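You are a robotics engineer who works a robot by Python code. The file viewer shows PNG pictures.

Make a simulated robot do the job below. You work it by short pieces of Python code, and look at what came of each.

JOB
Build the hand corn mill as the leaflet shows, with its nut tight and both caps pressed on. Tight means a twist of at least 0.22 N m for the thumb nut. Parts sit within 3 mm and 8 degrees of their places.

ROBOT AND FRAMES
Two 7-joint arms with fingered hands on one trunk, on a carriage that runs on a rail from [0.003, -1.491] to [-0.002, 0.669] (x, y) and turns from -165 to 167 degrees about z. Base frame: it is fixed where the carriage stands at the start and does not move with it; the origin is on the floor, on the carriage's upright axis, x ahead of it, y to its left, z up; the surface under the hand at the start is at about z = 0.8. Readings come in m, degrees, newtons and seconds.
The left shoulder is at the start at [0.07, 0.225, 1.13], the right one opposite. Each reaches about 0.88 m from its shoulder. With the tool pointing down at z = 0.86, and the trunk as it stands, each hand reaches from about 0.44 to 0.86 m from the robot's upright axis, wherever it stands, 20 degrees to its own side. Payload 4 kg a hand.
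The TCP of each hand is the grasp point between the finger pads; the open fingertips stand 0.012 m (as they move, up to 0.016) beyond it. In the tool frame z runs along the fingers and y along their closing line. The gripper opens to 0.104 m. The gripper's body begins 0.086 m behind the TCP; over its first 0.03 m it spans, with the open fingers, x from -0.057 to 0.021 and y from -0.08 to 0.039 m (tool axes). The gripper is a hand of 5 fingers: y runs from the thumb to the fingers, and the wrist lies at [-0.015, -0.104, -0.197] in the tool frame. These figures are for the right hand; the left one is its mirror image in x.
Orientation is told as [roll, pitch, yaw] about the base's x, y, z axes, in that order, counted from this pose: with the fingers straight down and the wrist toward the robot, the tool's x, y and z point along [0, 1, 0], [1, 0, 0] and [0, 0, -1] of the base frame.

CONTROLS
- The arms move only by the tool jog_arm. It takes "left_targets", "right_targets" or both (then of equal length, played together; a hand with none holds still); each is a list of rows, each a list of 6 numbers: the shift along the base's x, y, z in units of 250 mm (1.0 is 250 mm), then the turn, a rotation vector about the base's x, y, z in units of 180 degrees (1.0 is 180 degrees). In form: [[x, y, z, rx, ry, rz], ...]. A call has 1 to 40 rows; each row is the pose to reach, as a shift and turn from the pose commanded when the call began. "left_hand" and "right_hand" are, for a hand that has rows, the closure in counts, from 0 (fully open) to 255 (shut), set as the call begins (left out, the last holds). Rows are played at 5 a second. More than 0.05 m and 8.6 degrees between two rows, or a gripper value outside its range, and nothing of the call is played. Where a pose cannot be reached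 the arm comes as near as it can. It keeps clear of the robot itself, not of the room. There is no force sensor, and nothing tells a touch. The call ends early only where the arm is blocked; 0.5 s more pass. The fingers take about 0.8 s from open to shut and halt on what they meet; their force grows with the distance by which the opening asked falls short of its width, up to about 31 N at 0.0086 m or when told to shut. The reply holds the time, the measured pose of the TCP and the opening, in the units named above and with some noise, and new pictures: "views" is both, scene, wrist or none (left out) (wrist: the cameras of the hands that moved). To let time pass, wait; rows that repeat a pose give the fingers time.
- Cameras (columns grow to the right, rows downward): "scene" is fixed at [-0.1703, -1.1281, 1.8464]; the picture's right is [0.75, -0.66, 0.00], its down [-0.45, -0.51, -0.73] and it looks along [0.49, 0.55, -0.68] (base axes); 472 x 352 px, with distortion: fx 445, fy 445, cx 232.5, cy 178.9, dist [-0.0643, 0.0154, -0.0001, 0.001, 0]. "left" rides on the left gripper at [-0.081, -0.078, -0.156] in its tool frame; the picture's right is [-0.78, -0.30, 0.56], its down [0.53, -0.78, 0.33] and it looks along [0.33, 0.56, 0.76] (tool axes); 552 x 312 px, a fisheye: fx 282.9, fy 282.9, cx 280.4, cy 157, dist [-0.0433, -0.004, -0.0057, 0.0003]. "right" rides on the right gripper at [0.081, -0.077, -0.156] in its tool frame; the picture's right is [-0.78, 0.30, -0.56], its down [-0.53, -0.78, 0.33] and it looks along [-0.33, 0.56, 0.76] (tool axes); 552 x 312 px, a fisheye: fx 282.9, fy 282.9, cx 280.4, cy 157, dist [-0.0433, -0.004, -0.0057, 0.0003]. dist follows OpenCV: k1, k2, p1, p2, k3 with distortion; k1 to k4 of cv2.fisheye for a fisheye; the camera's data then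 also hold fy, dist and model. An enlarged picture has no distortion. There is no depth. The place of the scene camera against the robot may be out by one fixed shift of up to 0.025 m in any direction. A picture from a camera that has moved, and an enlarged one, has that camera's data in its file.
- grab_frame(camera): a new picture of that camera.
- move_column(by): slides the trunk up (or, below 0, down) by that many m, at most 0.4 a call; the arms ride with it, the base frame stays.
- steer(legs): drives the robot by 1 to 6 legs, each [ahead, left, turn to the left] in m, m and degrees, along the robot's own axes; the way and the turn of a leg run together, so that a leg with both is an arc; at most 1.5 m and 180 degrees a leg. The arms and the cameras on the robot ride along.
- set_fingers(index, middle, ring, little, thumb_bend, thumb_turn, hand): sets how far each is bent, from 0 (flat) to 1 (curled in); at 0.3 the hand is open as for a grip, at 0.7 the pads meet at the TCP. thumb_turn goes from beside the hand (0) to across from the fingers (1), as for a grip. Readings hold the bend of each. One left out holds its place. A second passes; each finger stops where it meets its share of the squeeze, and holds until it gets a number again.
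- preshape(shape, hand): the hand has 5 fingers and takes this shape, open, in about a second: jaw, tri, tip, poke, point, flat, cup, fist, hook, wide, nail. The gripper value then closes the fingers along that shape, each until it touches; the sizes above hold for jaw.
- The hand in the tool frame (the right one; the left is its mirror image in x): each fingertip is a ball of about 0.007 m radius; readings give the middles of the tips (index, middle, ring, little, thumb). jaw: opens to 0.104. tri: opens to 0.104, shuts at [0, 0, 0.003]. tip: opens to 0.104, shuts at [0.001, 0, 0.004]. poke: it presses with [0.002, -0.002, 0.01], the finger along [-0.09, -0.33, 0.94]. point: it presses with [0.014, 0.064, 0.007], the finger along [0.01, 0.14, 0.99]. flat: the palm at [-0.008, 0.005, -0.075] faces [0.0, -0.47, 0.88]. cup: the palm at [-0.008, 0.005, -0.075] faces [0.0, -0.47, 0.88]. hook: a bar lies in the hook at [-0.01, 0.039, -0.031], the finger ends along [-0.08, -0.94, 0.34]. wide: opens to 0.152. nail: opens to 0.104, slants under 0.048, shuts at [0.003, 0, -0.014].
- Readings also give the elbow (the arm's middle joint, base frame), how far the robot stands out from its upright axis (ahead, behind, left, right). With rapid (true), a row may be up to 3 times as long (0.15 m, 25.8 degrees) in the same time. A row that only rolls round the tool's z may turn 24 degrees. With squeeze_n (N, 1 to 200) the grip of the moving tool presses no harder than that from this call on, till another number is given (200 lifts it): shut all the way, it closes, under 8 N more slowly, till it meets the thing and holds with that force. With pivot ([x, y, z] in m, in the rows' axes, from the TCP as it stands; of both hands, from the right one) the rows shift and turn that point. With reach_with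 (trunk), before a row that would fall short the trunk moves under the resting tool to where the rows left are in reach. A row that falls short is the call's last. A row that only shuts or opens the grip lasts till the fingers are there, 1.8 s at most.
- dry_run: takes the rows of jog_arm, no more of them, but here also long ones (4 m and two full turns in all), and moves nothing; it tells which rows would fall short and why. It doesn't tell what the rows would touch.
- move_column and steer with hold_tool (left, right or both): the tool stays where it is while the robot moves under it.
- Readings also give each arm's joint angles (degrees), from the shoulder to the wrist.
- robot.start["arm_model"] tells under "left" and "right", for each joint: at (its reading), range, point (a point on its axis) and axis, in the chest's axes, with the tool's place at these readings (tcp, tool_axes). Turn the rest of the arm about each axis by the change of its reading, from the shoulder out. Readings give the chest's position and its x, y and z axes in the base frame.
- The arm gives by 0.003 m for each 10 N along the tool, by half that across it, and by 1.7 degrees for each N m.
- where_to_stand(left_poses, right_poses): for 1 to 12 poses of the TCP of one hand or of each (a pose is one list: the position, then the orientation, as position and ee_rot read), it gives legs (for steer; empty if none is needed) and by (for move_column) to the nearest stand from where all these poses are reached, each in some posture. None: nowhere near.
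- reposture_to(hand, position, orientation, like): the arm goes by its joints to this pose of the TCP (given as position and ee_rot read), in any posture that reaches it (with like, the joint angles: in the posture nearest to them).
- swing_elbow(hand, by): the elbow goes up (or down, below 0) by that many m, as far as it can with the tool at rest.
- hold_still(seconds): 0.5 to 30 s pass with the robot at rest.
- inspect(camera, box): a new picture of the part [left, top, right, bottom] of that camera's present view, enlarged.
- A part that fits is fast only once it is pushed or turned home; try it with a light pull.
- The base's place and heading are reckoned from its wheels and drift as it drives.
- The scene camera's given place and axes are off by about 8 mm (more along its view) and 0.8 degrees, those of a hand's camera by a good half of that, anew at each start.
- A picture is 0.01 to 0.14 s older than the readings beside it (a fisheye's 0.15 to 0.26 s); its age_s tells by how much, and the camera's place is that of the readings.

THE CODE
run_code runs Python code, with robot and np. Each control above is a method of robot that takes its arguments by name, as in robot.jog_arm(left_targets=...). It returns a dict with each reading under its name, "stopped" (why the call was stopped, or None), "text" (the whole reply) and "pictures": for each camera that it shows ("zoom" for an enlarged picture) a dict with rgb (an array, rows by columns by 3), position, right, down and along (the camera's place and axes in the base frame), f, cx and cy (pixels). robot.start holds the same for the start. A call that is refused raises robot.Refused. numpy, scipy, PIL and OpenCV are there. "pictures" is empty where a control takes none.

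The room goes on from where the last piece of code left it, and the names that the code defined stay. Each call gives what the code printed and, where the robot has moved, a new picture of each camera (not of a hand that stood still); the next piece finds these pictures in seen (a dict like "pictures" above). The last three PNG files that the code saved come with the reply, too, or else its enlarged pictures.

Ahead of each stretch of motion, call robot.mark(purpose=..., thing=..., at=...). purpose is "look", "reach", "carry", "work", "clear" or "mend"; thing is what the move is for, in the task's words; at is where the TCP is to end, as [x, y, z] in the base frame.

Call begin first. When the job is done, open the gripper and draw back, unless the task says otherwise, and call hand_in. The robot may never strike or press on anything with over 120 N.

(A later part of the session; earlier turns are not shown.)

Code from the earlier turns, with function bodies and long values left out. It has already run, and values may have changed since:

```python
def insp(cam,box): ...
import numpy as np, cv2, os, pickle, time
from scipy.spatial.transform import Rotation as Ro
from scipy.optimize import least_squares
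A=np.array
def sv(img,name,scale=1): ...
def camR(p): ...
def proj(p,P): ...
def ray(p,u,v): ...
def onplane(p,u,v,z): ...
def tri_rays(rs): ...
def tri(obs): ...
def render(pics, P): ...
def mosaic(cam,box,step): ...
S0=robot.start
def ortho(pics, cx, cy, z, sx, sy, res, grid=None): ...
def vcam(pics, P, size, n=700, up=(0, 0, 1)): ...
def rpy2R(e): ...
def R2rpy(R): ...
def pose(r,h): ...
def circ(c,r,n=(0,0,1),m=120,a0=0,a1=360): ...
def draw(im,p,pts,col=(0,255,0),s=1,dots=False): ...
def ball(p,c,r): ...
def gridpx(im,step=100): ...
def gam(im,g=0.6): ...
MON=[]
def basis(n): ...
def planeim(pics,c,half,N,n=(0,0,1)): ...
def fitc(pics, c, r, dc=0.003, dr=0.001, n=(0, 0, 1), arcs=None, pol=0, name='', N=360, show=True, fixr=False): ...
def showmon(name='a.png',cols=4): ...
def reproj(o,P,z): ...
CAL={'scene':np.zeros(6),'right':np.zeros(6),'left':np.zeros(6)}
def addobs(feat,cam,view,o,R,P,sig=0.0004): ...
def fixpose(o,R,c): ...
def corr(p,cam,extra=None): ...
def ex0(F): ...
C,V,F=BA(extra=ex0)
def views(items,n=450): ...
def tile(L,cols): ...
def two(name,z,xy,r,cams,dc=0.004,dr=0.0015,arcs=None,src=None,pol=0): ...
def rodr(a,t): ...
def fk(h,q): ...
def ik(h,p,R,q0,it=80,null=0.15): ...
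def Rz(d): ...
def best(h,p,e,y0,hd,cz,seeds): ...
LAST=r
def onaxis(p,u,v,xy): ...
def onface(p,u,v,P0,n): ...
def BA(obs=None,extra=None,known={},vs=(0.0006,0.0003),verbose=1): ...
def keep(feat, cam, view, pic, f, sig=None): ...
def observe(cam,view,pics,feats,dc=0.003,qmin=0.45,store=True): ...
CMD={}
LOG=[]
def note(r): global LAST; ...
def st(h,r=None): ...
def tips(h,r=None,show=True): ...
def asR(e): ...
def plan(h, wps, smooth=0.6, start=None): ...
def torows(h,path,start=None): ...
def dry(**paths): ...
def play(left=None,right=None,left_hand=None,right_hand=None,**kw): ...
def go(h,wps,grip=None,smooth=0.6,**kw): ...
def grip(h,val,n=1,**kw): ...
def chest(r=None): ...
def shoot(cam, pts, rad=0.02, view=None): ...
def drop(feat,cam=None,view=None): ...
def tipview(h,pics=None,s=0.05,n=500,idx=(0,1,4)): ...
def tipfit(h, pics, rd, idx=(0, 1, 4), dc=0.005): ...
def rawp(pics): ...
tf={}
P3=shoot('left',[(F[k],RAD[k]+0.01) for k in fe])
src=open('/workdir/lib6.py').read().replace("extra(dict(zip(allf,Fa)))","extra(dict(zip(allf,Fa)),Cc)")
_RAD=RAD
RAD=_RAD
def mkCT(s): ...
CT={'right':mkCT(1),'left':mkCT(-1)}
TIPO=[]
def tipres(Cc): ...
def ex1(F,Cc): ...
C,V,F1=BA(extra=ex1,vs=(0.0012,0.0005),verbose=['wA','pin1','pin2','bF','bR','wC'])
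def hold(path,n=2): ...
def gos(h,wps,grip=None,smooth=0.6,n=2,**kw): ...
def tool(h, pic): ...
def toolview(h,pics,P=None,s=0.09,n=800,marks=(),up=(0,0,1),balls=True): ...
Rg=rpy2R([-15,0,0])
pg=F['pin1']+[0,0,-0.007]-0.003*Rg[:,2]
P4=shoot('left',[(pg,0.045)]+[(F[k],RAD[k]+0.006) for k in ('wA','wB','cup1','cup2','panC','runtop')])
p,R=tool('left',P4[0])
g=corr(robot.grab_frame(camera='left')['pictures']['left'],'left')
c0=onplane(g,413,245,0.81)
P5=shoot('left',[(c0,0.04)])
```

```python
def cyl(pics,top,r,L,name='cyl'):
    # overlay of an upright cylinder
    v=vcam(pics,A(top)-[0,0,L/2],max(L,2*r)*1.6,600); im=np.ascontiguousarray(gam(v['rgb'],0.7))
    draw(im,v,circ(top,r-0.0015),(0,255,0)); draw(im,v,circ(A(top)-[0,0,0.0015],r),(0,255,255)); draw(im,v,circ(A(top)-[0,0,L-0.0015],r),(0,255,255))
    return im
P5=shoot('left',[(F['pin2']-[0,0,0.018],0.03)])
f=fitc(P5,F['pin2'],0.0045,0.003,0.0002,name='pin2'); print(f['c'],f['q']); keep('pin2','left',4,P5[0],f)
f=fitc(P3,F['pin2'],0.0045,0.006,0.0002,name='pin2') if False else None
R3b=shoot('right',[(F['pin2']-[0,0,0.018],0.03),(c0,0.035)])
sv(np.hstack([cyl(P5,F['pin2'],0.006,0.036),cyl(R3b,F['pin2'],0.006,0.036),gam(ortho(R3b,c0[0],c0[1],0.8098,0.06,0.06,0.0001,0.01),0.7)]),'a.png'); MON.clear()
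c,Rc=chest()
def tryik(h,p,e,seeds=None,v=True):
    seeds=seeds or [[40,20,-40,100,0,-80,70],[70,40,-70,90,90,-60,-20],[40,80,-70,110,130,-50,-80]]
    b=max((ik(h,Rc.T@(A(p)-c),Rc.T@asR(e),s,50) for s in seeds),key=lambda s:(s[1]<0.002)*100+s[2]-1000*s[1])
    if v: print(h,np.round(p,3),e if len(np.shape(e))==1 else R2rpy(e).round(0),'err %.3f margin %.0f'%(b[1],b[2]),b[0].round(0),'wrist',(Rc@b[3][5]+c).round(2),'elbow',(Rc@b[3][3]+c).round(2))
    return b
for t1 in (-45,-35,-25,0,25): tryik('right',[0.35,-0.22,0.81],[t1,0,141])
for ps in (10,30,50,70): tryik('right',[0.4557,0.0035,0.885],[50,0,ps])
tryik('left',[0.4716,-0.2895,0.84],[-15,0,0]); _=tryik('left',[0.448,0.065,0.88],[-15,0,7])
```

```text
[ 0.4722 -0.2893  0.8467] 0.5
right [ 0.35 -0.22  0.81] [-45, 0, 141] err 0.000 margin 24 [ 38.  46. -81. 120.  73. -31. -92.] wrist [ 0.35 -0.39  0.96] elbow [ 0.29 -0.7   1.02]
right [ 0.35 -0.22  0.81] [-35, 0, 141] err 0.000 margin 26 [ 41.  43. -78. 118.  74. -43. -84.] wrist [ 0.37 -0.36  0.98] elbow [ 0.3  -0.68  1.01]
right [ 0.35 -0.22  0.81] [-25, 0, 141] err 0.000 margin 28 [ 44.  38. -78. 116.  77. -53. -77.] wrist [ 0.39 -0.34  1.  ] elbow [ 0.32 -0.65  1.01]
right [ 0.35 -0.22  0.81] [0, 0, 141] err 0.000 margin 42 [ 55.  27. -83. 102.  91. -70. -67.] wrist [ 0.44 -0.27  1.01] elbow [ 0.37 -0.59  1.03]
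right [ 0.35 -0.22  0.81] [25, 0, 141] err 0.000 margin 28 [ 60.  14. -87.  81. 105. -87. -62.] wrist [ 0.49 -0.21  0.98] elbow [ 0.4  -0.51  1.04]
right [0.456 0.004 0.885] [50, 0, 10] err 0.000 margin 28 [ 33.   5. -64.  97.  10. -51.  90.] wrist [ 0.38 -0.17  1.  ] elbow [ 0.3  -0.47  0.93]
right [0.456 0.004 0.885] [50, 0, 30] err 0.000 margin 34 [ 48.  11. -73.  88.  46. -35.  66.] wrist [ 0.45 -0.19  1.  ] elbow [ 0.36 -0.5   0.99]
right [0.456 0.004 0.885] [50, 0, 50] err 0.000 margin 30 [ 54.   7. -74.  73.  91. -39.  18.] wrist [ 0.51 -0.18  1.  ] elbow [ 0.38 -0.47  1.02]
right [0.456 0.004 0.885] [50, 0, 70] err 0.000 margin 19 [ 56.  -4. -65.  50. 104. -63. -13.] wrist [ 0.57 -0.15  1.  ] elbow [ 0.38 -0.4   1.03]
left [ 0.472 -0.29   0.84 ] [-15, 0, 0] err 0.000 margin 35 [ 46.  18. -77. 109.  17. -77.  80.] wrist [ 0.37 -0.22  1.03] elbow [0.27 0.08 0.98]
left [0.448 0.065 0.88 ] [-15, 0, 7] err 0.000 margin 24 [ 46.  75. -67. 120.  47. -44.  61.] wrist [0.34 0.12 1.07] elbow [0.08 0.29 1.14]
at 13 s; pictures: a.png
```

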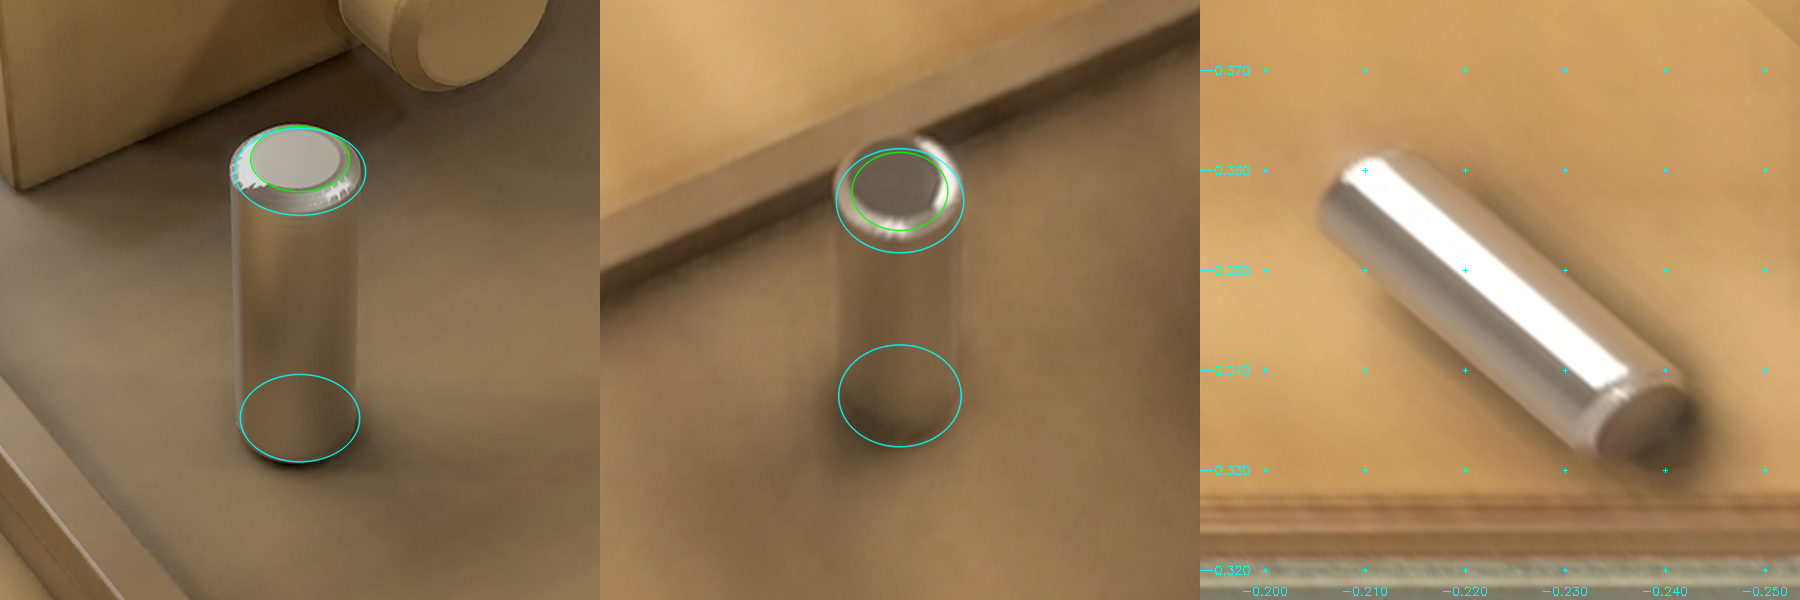

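```python
F['pin2']=A([0.4718,-0.2892,0.8469])
Rg=rpy2R([-15,0,3]); pg=F['pin2']+[0,0,-0.007]-0.003*Rg[:,2]
robot.mark(purpose='reach',thing='dowel',at=pg.tolist())
p0=CMD['left'][0]
gos('left',[(p0+[0.005,-0.015,0.035],None,0.12),(pg+[-0.005,0.012,0.05],Rg,0.18),(pg+[0,0,0.035],Rg,0.1),(pg,Rg,0.06)]); tips('left')
P5=shoot('left',[(pg,0.045)]+[(F[k],RAD[k]+0.006) for k in ('wB','cup1','cup2','runtop')])
_=observe('left',5,P5,['cup1','cup2','runtop','runneck'],0.003); showmon('b.png',6)
p,R=tool('left',P5[0]); print('tool',p,R2rpy(R))
sv(toolview('left',P5,marks=[circ(F['pin2'],0.0042),circ(F['pin2']-[0,0,0.035],0.0059)]),'a.png')
```

```text
left t 15.5 [0.4726, -0.2883, 0.8435] [-15.0, 0.1, 3.0] open 0.0419 off mm [0.8 0.1 0.7] deg [-0.   0.1 -0. ] q [45.8, 17.3, -76.1, 109.2, 15.9, -80.0, 82.5] elbow [0.2671, 0.0753, 0.9809] chest z 1.2081
left tri bend [0.54, 0.54, 0.95, 0.96, 0.54, 1.0] tips mm [[-8.4, 27.7, 4.6], [8.0, 29.5, 3.2], [26.1, -6.4, -55.6], [35.6, -8.8, -62.0], [-0.1, -28.6, 2.6]]
left 5 {'cup1': (-0.3, 0.3, 0.75), 'cup2': (-0.3, 0.8, 0.93), 'runtop': (-0.5, 0.8, 0.88), 'runneck': (-0.6, 0.8, 0.82)}
tool [ 0.4725 -0.2878  0.8433] [-14.9357  -0.0085   3.0536]
at 16 s; pictures: scene, left, b.png, a.png
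```

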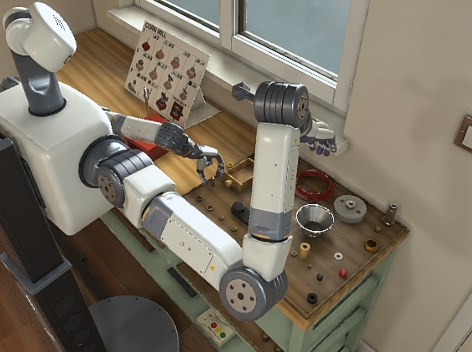

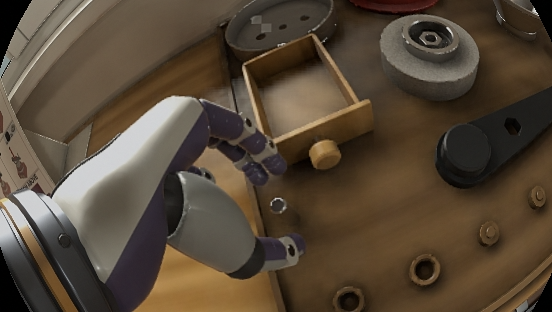

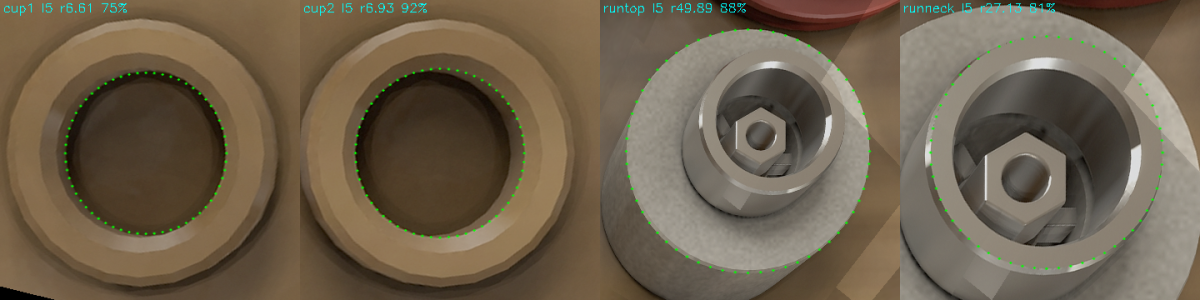

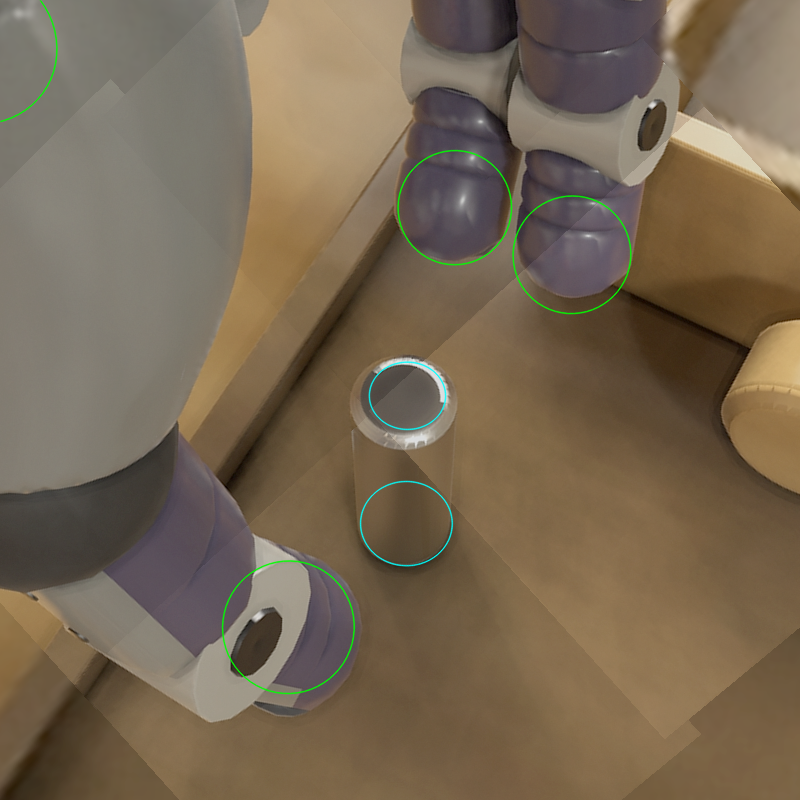

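```python
lib9=r'''
if '_render' not in globals(): _render=render
def render(pics,P):
    cs=P[[0,0,-1,-1,0,-1,P.shape[0]//2,P.shape[0]//2],[0,-1,0,-1,P.shape[1]//2,P.shape[1]//2,0,-1]]; mid=P[P.shape[0]//2,P.shape[1]//2]
    cs=mid+(cs-mid)*A([0.7]*4+[0.95]*4)[:,None]
    for p in sorted(pics,key=lambda p:-p['f']):
        if p['f']<750 and len(pics)>1: break
        uv=proj(p,cs); h,w=p['rgb'].shape[:2]
        if (uv>=0).all() and (uv[:,0]<=w-1).all() and (uv[:,1]<=h-1).all():
            return _render([q for q in pics if q is not p]+[],P) if False else _over(pics,p,P)
    return _render(pics,P)
def _over(pics,p,P):
    a=_render([p],P); m=a.sum(-1)==0
    if m.mean()>0.001 and len(pics)>1: a[m]=_render(pics,P)[m]
    return a
def shoot(cam,pts,rad=0.02,big=62):
    g=corr(robot.grab_frame(camera=cam)['pictures'][cam],cam); H,W=g['rgb'].shape[:2]; out=[g]; done=[]
    for P in pts:
        P,rr=(P if isinstance(P,tuple) else (P,rad)); P=A(P,float)
        uv=proj(g,ball(g,P,rr)); lo=uv.min(0); hi=uv.max(0); c=(lo+hi)/2
        if not (0<c[0]<W and 0<c[1]<H): print('out of view',cam,P,c); continue
        if any((lo>b[:2]).all() and (hi<b[2:]).all() and (b[2]-b[0])<1.3*max(56,(hi-lo).max()) for b in done): continue
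        s=max((hi-lo).max()/2,26); nx=int(np.ceil(s/big)); e=s/nx
        for i in range(nx):
            for j in range(nx):
                cc=c-s+e*(2*A([i,j])+1); b=A([max(0,cc[0]-e-1),max(0,cc[1]-e-1),min(W,cc[0]+e+1),min(H,cc[1]+e+1)])
                if b[2]-b[0]<8 or b[3]-b[1]<8: continue
                out.append(corr(insp(cam,[int(round(x)) for x in b]),cam)); done.append(b)
    return out
def seen_ok(pics,P):
    uv=proj(pics[0],P); h,w=pics[0]['rgb'].shape[:2]; return 8<uv[0]<w-8 and 8<uv[1]<h-8
def observe(cam,view,pics,feats,dc=0.003,qmin=0.6,store=True):
    out={}
    for k in feats:
        if not seen_ok(pics,F[k]): continue
        f=fitc(pics,F[k],RAD[k],dc,0.0003+RAD[k]*0.01,name='%s %s%s'%(k,cam[0],view)); out[k]=f
        if store and f['q']>=qmin and abs(f['r']-RAD[k])<0.0003+RAD[k]*0.01: keep(k,cam,view,pics[0],f)
    print(cam,view,{k:tuple((1000*(f['c']-F[k])[:2]).round(1).tolist())+(round(float(f['q']),2),) for k,f in out.items()})
    return out
'''
open('/workdir/lib8.py','w').write(lib9); exec(lib9)
drop('cup1','left',5)
grip('left',255,n=2,squeeze_n=12)
P6=shoot('left',[(pg,0.035)])
sv(toolview('left',P6,s=0.07,marks=[circ(F['pin2'],0.0042),circ(F['pin2']-[0,0,0.035],0.0059)]),'a.png')
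```

```text
left t 17.7 [0.4726, -0.2882, 0.8435] [-14.9, 0.1, 3.1] open 0.003 off mm [0.8 0.2 0.7] deg [0.1 0.1 0.1] q [45.8, 17.3, -76.1, 109.2, 15.9, -80.0, 82.6] elbow [0.2671, 0.0753, 0.9809] chest z 1.2081
left tri bend [0.71, 0.66, 0.98, 0.99, 0.72, 1.0] tips mm [[-8.0, 3.7, 2.7], [8.3, 12.5, 3.4], [25.0, -7.2, -58.9], [35.9, -8.2, -65.5], [-1.7, -4.7, 2.3]]
at 18 s; pictures: scene, left, a.png
```

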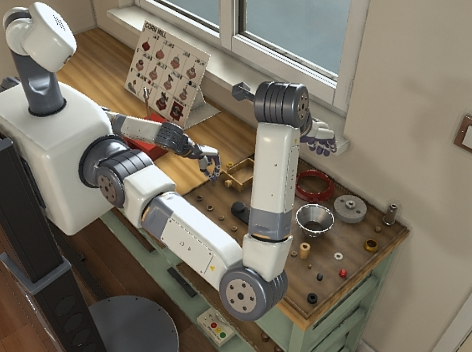

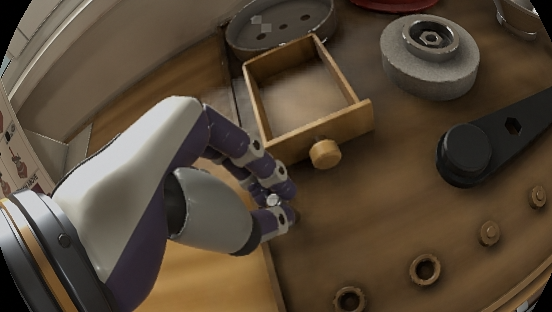

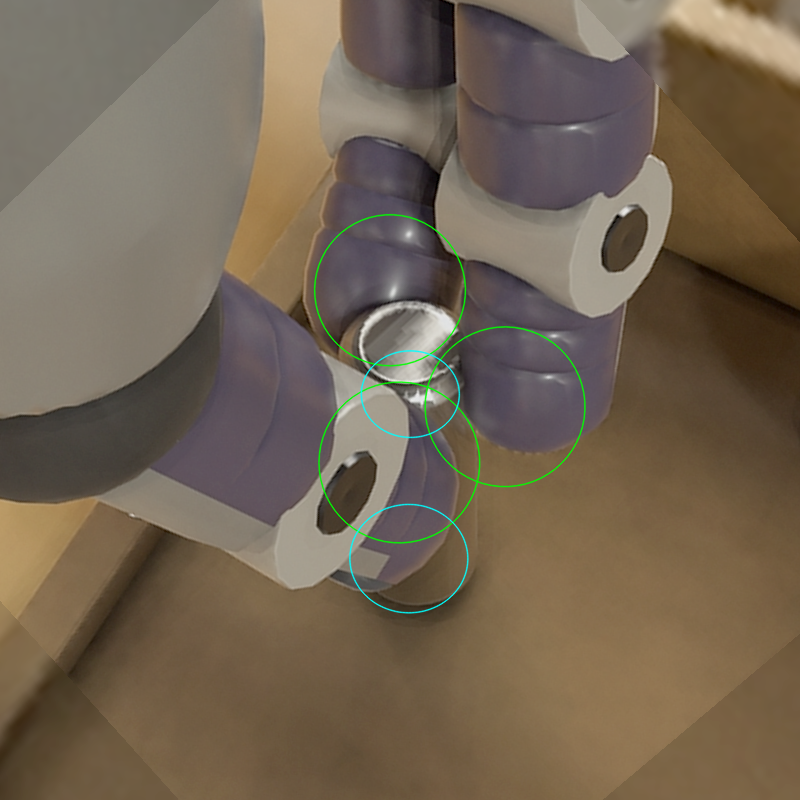

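```python
Rr6=shoot('right',[(pg,0.03)]); Ss6=shoot('scene',[(pg,0.03)])
out=[]
p,R=tool('left',P6[0])
for pics in (Rr6,Ss6):
    v=vcam(pics,pg-[0,0,0.008],0.08,800); im=np.ascontiguousarray(gam(v['rgb'],0.7))
    for t in (p+tips('left',show=False)@R.T)[[0,1,4]]: draw(im,v,ball(v,t,0.007))
    for m in [circ(F['pin2'],0.0042),circ(F['pin2']-[0,0,0.035],0.0059)]: draw(im,v,m,(0,255,255))
    out.append(im)
sv(np.hstack(out),'a.png')
sv(toolview('left',P6,s=0.05,balls=False),'b.png')
```

```text
at 18 s; pictures: a.png, b.png
```

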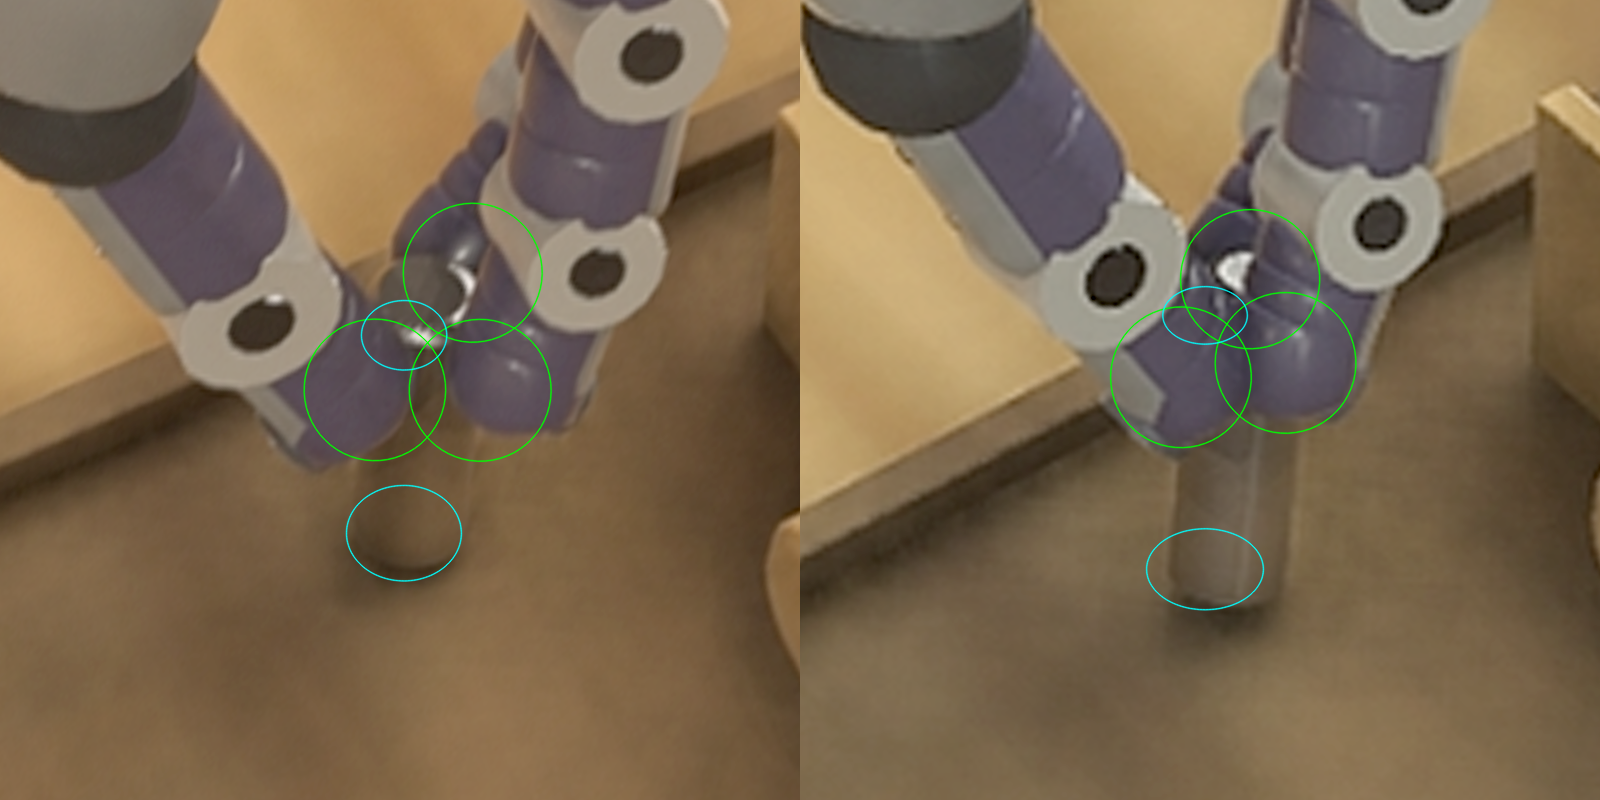

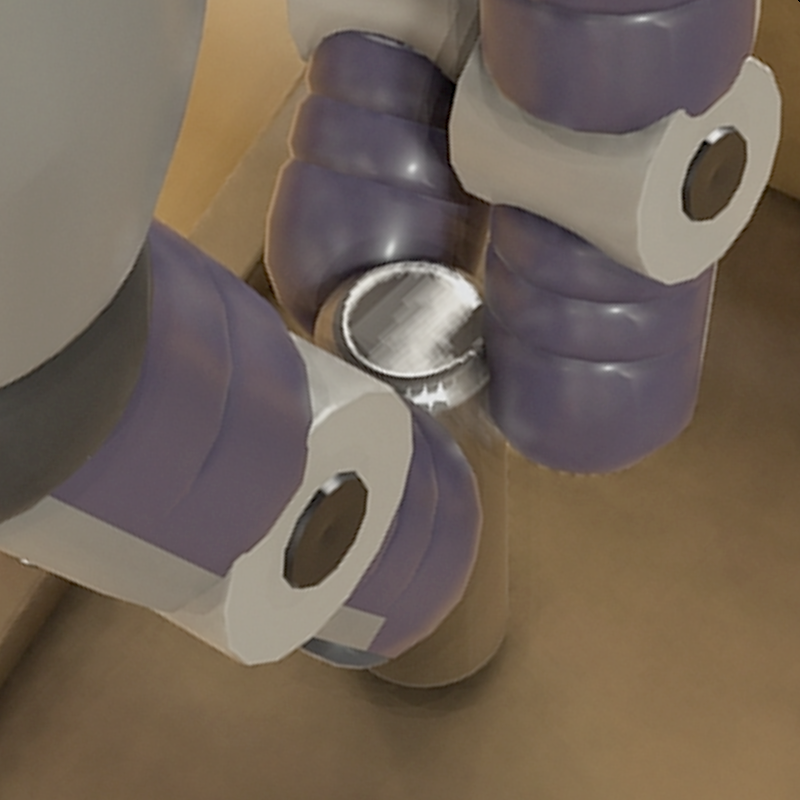

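```python
HL=F['bR']+0.0622*A([-np.sin(np.radians(7.3)),np.cos(np.radians(7.3)),0]); F['bL']=HL; print(HL)
robot.mark(purpose='carry',thing='dowel',at=[HL[0],HL[1],0.885])
p0=CMD['left'][0]; Rp=rpy2R([-15,0,7])
path=hold(plan('left',[(p0+[0,0,0.05],None,0.12),([0.395,-0.13,0.925],Rp,0.22),([0.372,0.02,0.925],None,0.22),([0.40,0.088,0.922],None,0.18),([HL[0],HL[1]+0.003,0.912],None,0.10)]))
if dry(left=path): play(left=path); tips('left')
c,Rc=chest()
tg=(A([0.335,-0.235,0.885]),[-40,0,141])
b=tryik('right',*tg,seeds=[[40,45,-80,120,73,-37,-88]]); q0=A(LAST['right_joint angles']); q1=b[0]
for s in np.linspace(0,1,11):
    tp,tR,pts,_=fk('right',q0+s*(q1-q0)); print(round(s,1),(Rc@tp+c).round(3),'z axis',(Rc@tR[:,2]).round(2),'wrist',(Rc@pts[5]+c).round(2),'elbow',(Rc@pts[3]+c).round(2))
dry(right=plan('right',[([0.40,-0.45,1.05],[-10,0,80],0.22),(tg[0],tg[1],0.2)]))
```

```text
[0.4478 0.0652 0.8639]
dry left 20 every row is in reach
left t 21.8 [0.4471, 0.0712, 0.9139] [-14.9, -0.1, 7.0] open 0.0038 off mm [-0.7  3.   1.9] deg [ 0.1 -0.1  0. ] q [42.1, 76.4, -58.0, 121.9, 53.0, -47.5, 56.7] elbow [0.0686, 0.2921, 1.1439] chest z 1.2094
left tri bend [0.71, 0.67, 1.0, 1.0, 0.69, 1.0] tips mm [[-8.5, 2.0, 2.1], [9.0, 10.7, 3.9], [25.0, -3.9, -66.3], [37.1, -6.6, -69.9], [-0.4, -6.0, 1.8]]
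right [ 0.335 -0.235  0.885] [-40, 0, 141] err 0.000 margin 13 [ 41.  49. -72. 131.  72. -45. -78.] wrist [ 0.34 -0.39  1.05] elbow [ 0.29 -0.71  1.03]
0.0 [ 0.377 -0.704  1.236] z axis [-0.  0. -1.] wrist [ 0.28 -0.73  1.43] elbow [ 0.14 -0.82  1.15]
0.1 [ 0.411 -0.685  1.192] z axis [-0.01 -0.05 -1.  ] wrist [ 0.32 -0.72  1.39] elbow [ 0.15 -0.82  1.14]
0.2 [ 0.441 -0.656  1.146] z axis [ 0.01 -0.09 -1.  ] wrist [ 0.36 -0.7   1.35] elbow [ 0.16 -0.81  1.12]
0.3 [ 0.465 -0.618  1.1  ] z axis [ 0.06 -0.12 -0.99] wrist [ 0.39 -0.68  1.3 ] elbow [ 0.17 -0.8   1.1 ]
0.4 [ 0.482 -0.57   1.056] z axis [ 0.12 -0.12 -0.99] wrist [ 0.41 -0.64  1.26] elbow [ 0.19 -0.79  1.08]
0.5 [ 0.488 -0.513  1.015] z axis [ 0.21 -0.09 -0.97] wrist [ 0.42 -0.6   1.21] elbow [ 0.2  -0.78  1.07]
0.6 [ 0.482 -0.452  0.979] z axis [ 0.29 -0.02 -0.96] wrist [ 0.43 -0.55  1.17] elbow [ 0.22 -0.77  1.06]
0.7 [ 0.464 -0.389  0.949] z axis [ 0.37  0.08 -0.93] wrist [ 0.42 -0.51  1.13] elbow [ 0.24 -0.75  1.05]
0.8 [ 0.433 -0.329  0.923] z axis [ 0.42  0.2  -0.89] wrist [ 0.4  -0.46  1.1 ] elbow [ 0.26 -0.74  1.04]
0.9 [ 0.389 -0.276  0.902] z axis [ 0.43  0.35 -0.83] wrist [ 0.38 -0.42  1.07] elbow [ 0.28 -0.72  1.03]
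1.0 [ 0.335 -0.235  0.885] z axis [ 0.4   0.5  -0.77] wrist [ 0.34 -0.39  1.05] elbow [ 0.29 -0.71  1.03]
dry right 22 right hand would fall short: row 20, 21, 22 (row 20: joint 1, 2 at its end (1 is at the shoulder); short by 0.016 m and 4.0 degrees; another posture of the arm reaches the last pose; with reach_with the robot looks for a place from which the rows are in reach)
at 22 s; pictures: scene, left
```

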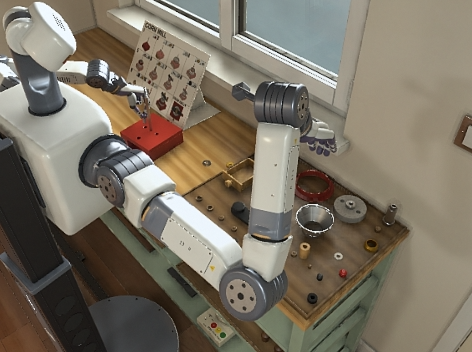

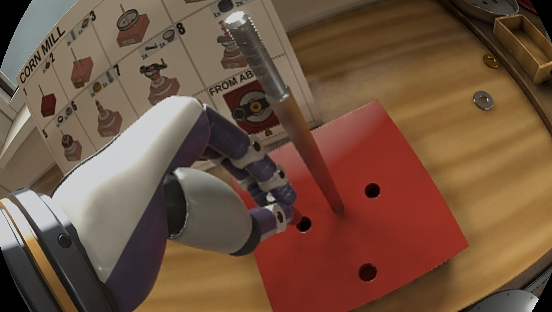

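```python
robot.mark(purpose='mend',thing='fallen dowel',at=[0.341,-0.2305,0.812])
note(robot.preshape(shape='tip',hand='right')); tips('right'); st('left')
tg=(A([0.343,-0.232,0.875]),[-40,0,141])
r=note(robot.reposture_to(hand='right',position=tg[0].tolist(),orientation=tg[1],like=[41,49,-72,129,72,-44,-79]))
CMD['right']=(tg[0],rpy2R(tg[1])); st('right'); note(robot.hold_still(seconds=0.5)); st('right'); st('left'); tips('left')
```

```text
right tip bend [0.31, 0.92, 0.93, 0.93, 0.3, 0.97] tips mm [[0.9, 58.0, 3.2], [-8.1, -2.8, -45.7], [-25.0, -7.2, -52.0], [-36.9, -9.5, -56.8], [-0.8, -59.5, 1.6]]
left t 22.7 [0.4469, 0.0713, 0.9139] [-14.9, -0.1, 7.0] open 0.0038 off mm [-0.9  3.1  1.9] deg [ 0.1 -0.1  0. ] q [42.0, 76.4, -58.0, 121.9, 52.9, -47.5, 56.7] elbow [0.0686, 0.2921, 1.1439] chest z 1.2094
right t 27.4 [0.3422, -0.2323, 0.8751] [-40.0, 0.0, 141.0] open 0.1039 off mm [-0.8 -0.3  0.1] deg [0. 0. 0.] q [40.5, 47.8, -71.8, 129.2, 73.0, -44.8, -80.3] elbow [0.2946, -0.7032, 1.0268] chest z 1.2078
right t 27.9 [0.3426, -0.2323, 0.8753] [-39.8, 0.0, 141.0] open 0.1039 off mm [-0.4 -0.3  0.3] deg [-0.2  0.1 -0. ] q [40.5, 47.8, -71.8, 129.2, 73.1, -44.8, -80.3] elbow [0.2946, -0.7032, 1.0268] chest z 1.2078
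left t 27.9 [0.4472, 0.0712, 0.9136] [-14.9, -0.1, 7.0] open 0.0038 off mm [-0.6  3.   1.6] deg [ 0.1 -0.1  0. ] q [42.2, 76.5, -57.8, 122.0, 53.2, -47.7, 56.6] elbow [0.0682, 0.2908, 1.1428] chest z 1.2078
left tri bend [0.71, 0.67, 1.0, 1.0, 0.69, 1.0] tips mm [[-8.5, 2.0, 2.1], [9.0, 10.7, 3.9], [25.0, -3.9, -66.3], [37.1, -6.6, -69.9], [-0.4, -6.0, 1.8]]
at 28 s; pictures: scene, right
```

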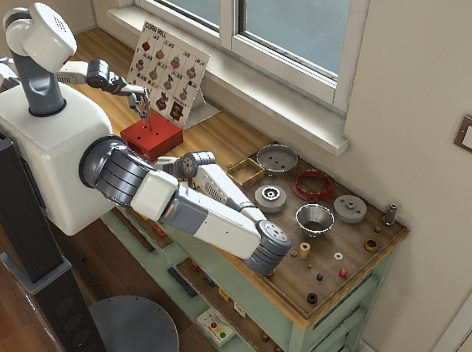

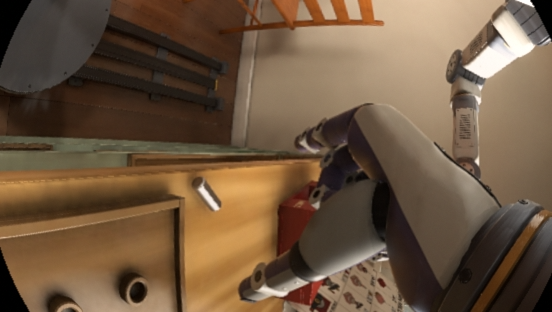

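```python
pl=A(LAST['left_position'])
P7=shoot('left',[(pl-[0,0,0.015],0.03),(F['bF'],0.015),(F['bR'],0.015),(F['wA'],0.02),(F['wB'],0.02),(A([0.4518,0.0343,1.04]),0.008)])
S7=shoot('scene',[(A([0.45,0.04,0.90]),0.07),(A([0.45,0.04,1.02]),0.04)])
R7=shoot('right',[(A([0.3465,-0.224,0.81]),0.03),(F['cup1'],0.014),(F['cup2'],0.014)])
_=observe('left',7,P7,['bF','bR','bL','wA','wB'],0.003,qmin=0.4); _=observe('scene',0,S7,['bF','bR','bL'],0.002,qmin=0.3); _=observe('right',7,R7,['cup1','cup2'],0.004); showmon('c.png',5)
vL=vcam(P7,pl-[0,0,0.025],0.06,800); vS=vcam(S7,pl-[0,0,0.025],0.08,800)
sv(np.hstack([gridpx(gam(vL['rgb'],0.7)),gridpx(gam(vS['rgb'],0.7))]),'a.png')
```

```text
out of view right [ 0.398  -0.3652  0.8171] [ 71.1915 323.6075]
left 7 {'bF': (-0.2, 0.7, 0.86), 'bR': (0.2, 0.4, 0.87), 'bL': (0.0, 0.7, 0.6), 'wA': (0.7, -0.4, 0.95), 'wB': (1.1, -1.0, 0.82)}
scene 0 {'bF': (-0.3, -0.2, 0.53), 'bR': (-0.2, -0.1, 0.47), 'bL': (-0.5, -0.5, 0.43)}
right 7 {'cup1': (-4.0, -0.1, 1.0)}
at 28 s; pictures: c.png, a.png
```

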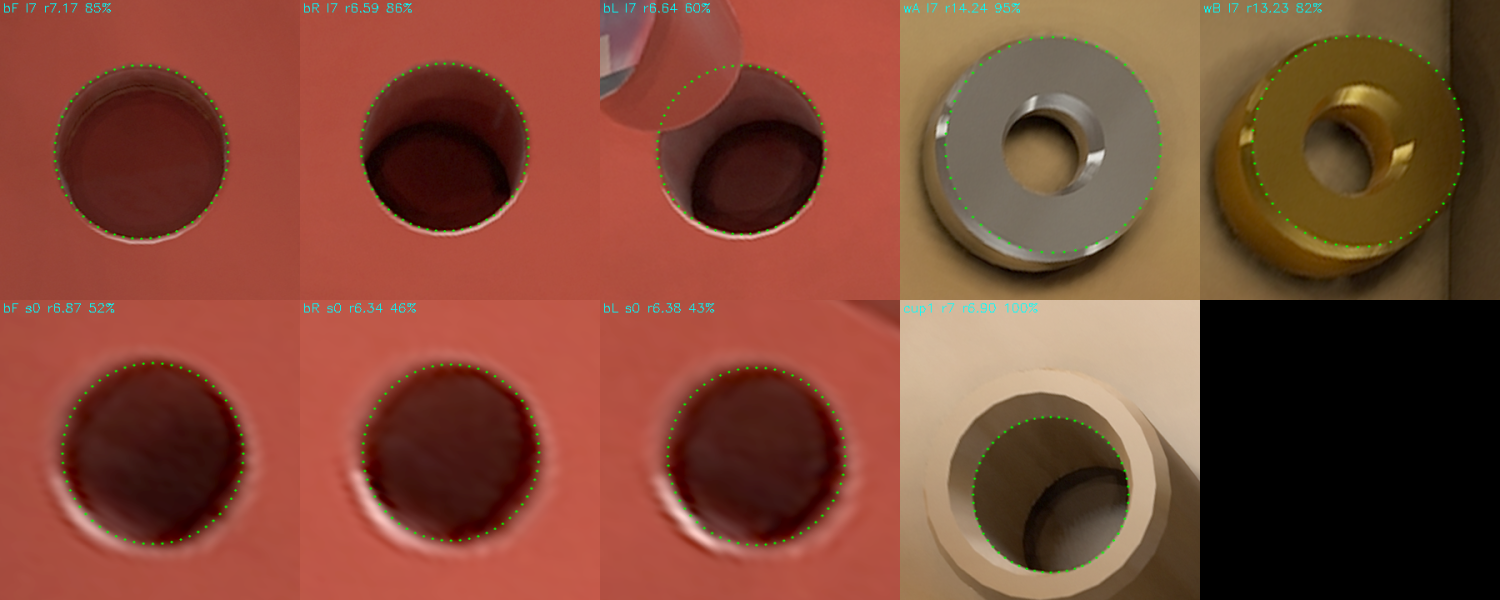

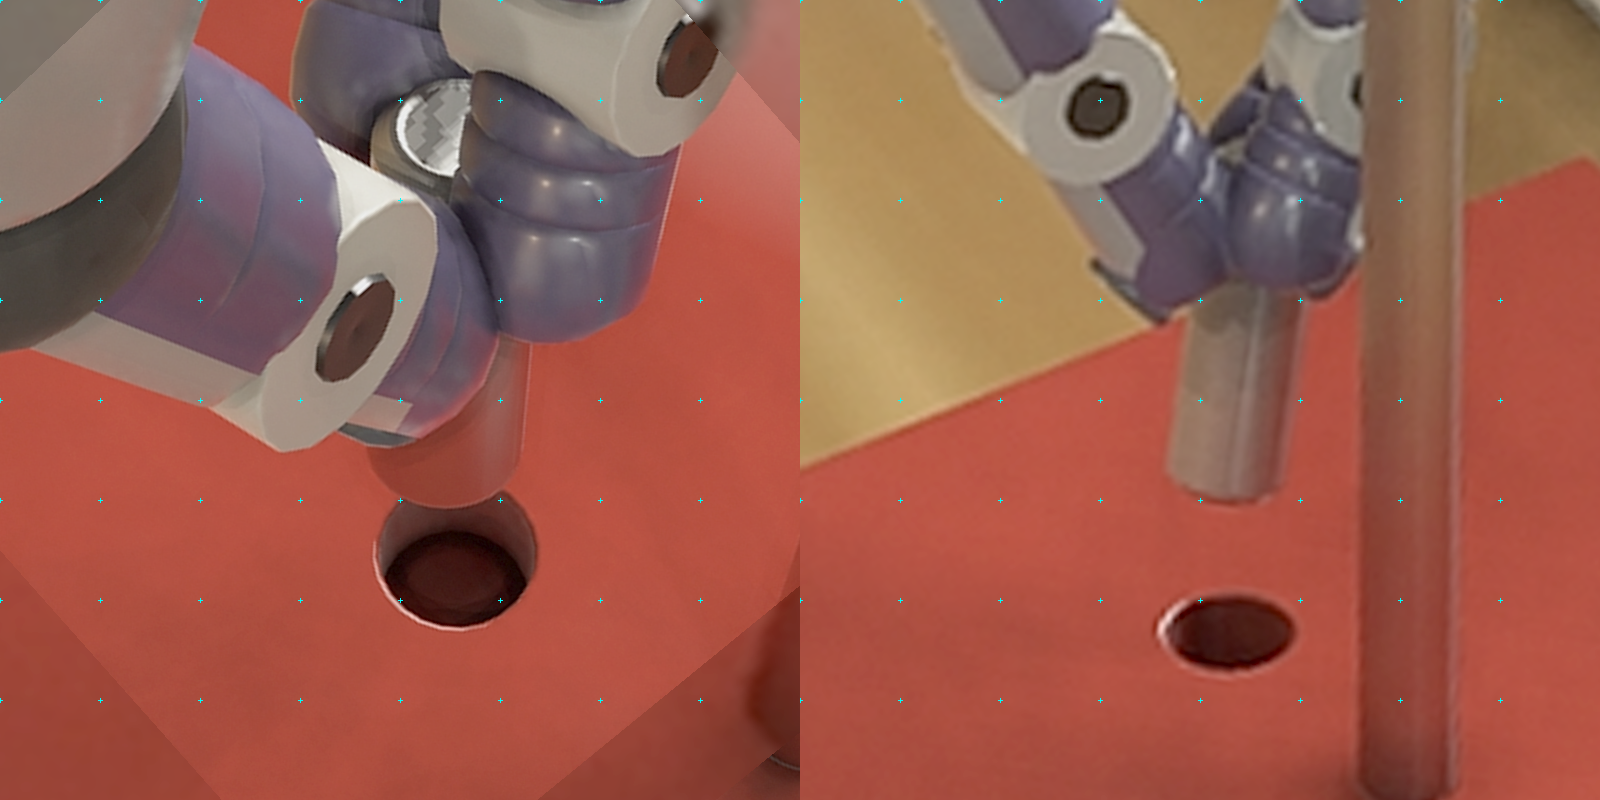

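```python
lib10=r'''
def fitrev(obs,c0,n0=(0,0,1),tiltsig=None,verbose=True,zsig=None):
    # a turned part: obs are (kind, picture, u, v, radius, height along the axis from c); kinds: side, rim, mid
    rs=[(k,A(p['position'],float),ray(p,u,v),r,h) for k,p,u,v,r,h in obs]; n0=A(n0,float)/np.linalg.norm(n0); e1,e2,_=basis(n0)
    def un(x): n=n0+x[3]*e1+x[4]*e2; return x[:3],n/np.linalg.norm(n)
    def res(x):
        c,n=un(x); out=[]
        for k,o,d,r,h in rs:
            if k=='side': w=np.cross(d,n); out.append(abs((c-o)@w)/np.linalg.norm(w)-r)
            elif k=='rim':
                cc=c+h*n; P=o+d*((cc-o)@n)/(d@n); e=P-cc; L=np.linalg.norm(e); t=np.cross(n,e/L); m=np.cross(t,d); m/=np.linalg.norm(m)
                out.append((L-r)*abs(m@e/L))
            else: e=np.cross(c+h*n-o,d); out+=list(e)
        out=list(A(out)/0.0002)
        if tiltsig: out+=list(x[3:5]/np.radians(tiltsig))
        if zsig: out.append((x[2]-c0[2])/zsig)
        return A(out)
    s=least_squares(res,np.r_[c0,0,0],x_scale=[0.001]*3+[0.03]*2,loss='soft_l1'); c,n=un(s.x); sd=np.sqrt(np.diag(np.linalg.pinv(s.jac.T@s.jac)))
    if verbose: print('c',c.round(4),'n',n.round(3),'tilt',round(np.degrees(np.arccos(abs(n[2]))),1),'sd mm',(sd[:3]*1000).round(2),'deg',np.degrees(sd[3:]).round(1),'res mm',(s.fun*0.2).round(1))
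    return c,n
def overlay(v,curves,g=0.7):
    im=np.ascontiguousarray(gam(v['rgb'],g))
    for k,m in enumerate(curves): draw(im,v,m,[(0,255,0),(0,255,255),(255,255,0)][k%3],dots=len(m)>30 and False)
    return im
def vfix(v,e):
    o,R=fixpose(v['position'],camR(v),np.zeros(6)); return v
def align(n,to=(0,0,1)):
    n=A(n,float); to=A(to,float); a=np.cross(n,to); s=np.linalg.norm(a)
    return Ro.from_rotvec(a/max(s,1e-9)*np.arctan2(s,n@to)).as_matrix()
def moveheld(h,c,dR,target):
    # the pose to command so that the held point c (as measured now) comes to target, turned by dR
    p,R=CMD[h]; return A(target)+dR@(p-A(c)),dR@R
'''
open('/workdir/lib9.py','w').write(lib10); exec(lib10)
C,V,F1=BA(extra=ex1,vs=(0.0012,0.0006),verbose=['wA','bF','bR','bL','cup1','panC']); CAL.update(C); F.update(F1)
vL0,vS0=vL,vS
def recorr(v,old,new):
    # the same virtual picture, with the camera's corrected pose changed from old to new
    dR=camR(new)@camR(old).T; R=dR@camR(v); return {**v,'position':new['position'],'right':R[:,0],'down':R[:,1],'along':R[:,2]}
vL=recorr(vL0,P7[0],corr(P7[0],'left',V['left',7])); vS=recorr(vS0,S7[0],corr(S7[0],'scene'))
r_=0.0059
ob=[('mid',vL,446,126,0,0.0362),('side',vL,530,350,r_,0),('side',vL,524,440,r_,0),('side',vL,369,452,r_,0),('side',vL,371,155,r_,0),('rim',vL,400,495,r_,0.0017),('rim',vL,445,506,r_,0.0017),('rim',vL,490,495,r_,0.0017),
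('side',vS,385,320,r_,0),('side',vS,367,462,r_,0),('side',vS,505,310,r_,0),('side',vS,488,468,r_,0),('rim',vS,428,500,r_,0.0017)]
cb,nb=fitrev(ob,[0.448,0.068,0.882])
cur=[circ(cb+0.0017*nb,r_,nb),circ(cb+0.0362*nb,0.0042,nb),circ(F['bL'],0.0065)]
sv(np.hstack([overlay(vL,cur),overlay(vS,cur)]),'a.png'); print(F['bL'],CMD['left'][0])
```

```text
scene rot deg [-0.06 -0.47 -0.15] t mm [-2.3 15.1 10.7] sd [0.1  0.09 0.09] [2.2 2.4 2.2]
right rot deg [-0.13 -0.11 -0.65] t mm [-1.6  1.7 -0.9] sd [0.11 0.1  0.08] [0.9 0.7 0.9]
left rot deg [0.17 0.06 0.28] t mm [2.9 4.4 2.2] sd [0.1  0.1  0.08] [0.8 0.6 1. ]
stand [-0.0006  0.0001 -0.0004]
wA [ 0.5292 -0.1826  0.8059] sd [0.7 0.7 1.1] s0:0.1 r0:0.1 l0:0.0 l3:0.0 r3:0.1 l4:0.1 l7:0.0
panC [ 0.7078 -0.3487  0.8126] sd [1.  0.7 1.2] s0:0.1 r0:0.1 l0:0.1 l3:0.0 r3:0.1
cup1 [ 0.3964 -0.31    0.8164] sd [0.6 0.6 1. ] s0:0.1 r0:0.1 l0:0.0 l3:0.1 r3:0.1 l4:0.1 r7:0.0
bF [0.3923 0.0272 0.8636] sd [0.7 0.9 1.2] r0:0.2 l0:0.1 l7:0.0 s0:0.1
bR [0.454  0.0039 0.8636] sd [0.7 0.9 1.2] r0:0.0 l0:0.1 l7:0.0 s0:0.0
bL [0.446  0.0657 0.8633] sd [0.8 1.  1.3] r0:0.1 l7:0.0 s0:0.1
views {'r0': (0.07, 0.6), 'l0': (0.07, 0.3), 'l3': (0.09, 0.5), 'r3': (0.08, 0.7), 'l4': (0.09, 0.3), 'l5': (0.04, 0.3), 'l7': (0.04, 0.5), 'r7': (0.01, 0.3)}
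cost 21.1 n 93
c [0.4461 0.0672 0.8802] n [0.206 0.143 0.968] tilt 14.5 sd mm [0.19 0.21 0.56] deg [0.6 0.7] res mm [ 0.2 -0.   0.1  0.2  0.1 -0.  -0.7 -0.  -0.1 -0.1  0.2  0.2 -0.2  0.1  0.5]
[0.446  0.0657 0.8633] [0.4478 0.0682 0.912 ]
at 28 s; pictures: a.png
```

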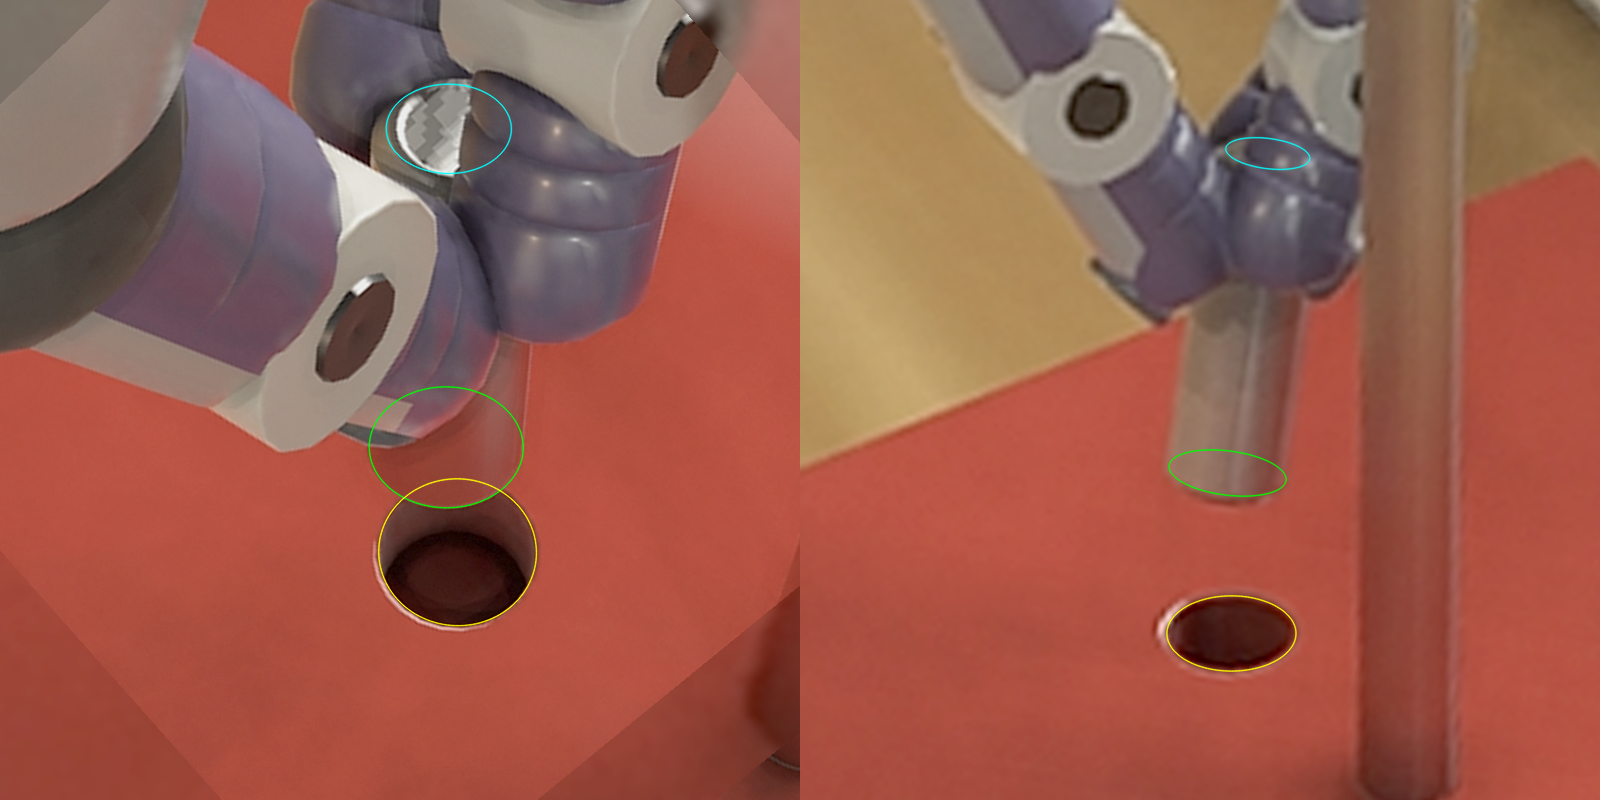

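```python
dR=align(nb); pn,Rn=moveheld('left',cb,dR,F['bL']+[0,0,0.004]); print(pn,R2rpy(Rn))
gos('left',[(pn,Rn,0.04,20)],smooth=0.4); tips('left')
pl=A(LAST['left_position'])
def pair(hole,h='left',view=8,marks=('bF','bR'),s=0.06,dz=0.012):
    P=shoot(h,[(hole+[0,0,0.018],0.03)]+[(F[k],0.015) for k in marks]); S=shoot('scene',[(A([0.45,0.04,0.90]),0.07)])
    o=observe(h,view,P,marks,0.003,qmin=0.5); MON.clear()
    e=np.mean([f['c']-F[k] for k,f in o.items()],0); P=[{**q,'position':q['position']-e} for q in P]
    return vcam(P,hole+[0,0,dz],s,800),vcam(S,hole+[0,0,dz],0.08,800)
vL,vS=pair(F['bL'])
cur=[circ(F['bL']+[0,0,0.0057],r_),circ(F['bL']+[0,0,0.0402],0.004),circ(F['bL'],0.0065)]
sv(np.hstack([gridpx(overlay(vL,cur)),gridpx(overlay(vS,cur))]),'a.png')
```

```text
[0.4411 0.0622 0.8986] [ -8.1193 -12.8119   6.2266]
left t 29.7 [0.4409, 0.0626, 0.8992] [-8.1, -13.0, 6.1] open 0.002 off mm [-0.2  0.4  0.6] deg [ 0.  -0.2 -0.1] q [32.8, 77.0, -58.2, 129.4, 20.5, -46.1, 74.2] elbow [0.0551, 0.2931, 1.1345] chest z 1.2078
left tri bend [0.72, 0.67, 1.0, 1.0, 0.71, 1.0] tips mm [[-8.5, 2.0, 2.1], [9.0, 10.7, 3.9], [25.0, -3.9, -66.3], [37.1, -6.6, -69.9], [-0.4, -6.0, 1.8]]
left 8 {'bF': (-1.7, -0.4, 0.74), 'bR': (-1.9, -0.0, 0.94)}
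at 30 s; pictures: scene, left, a.png
```

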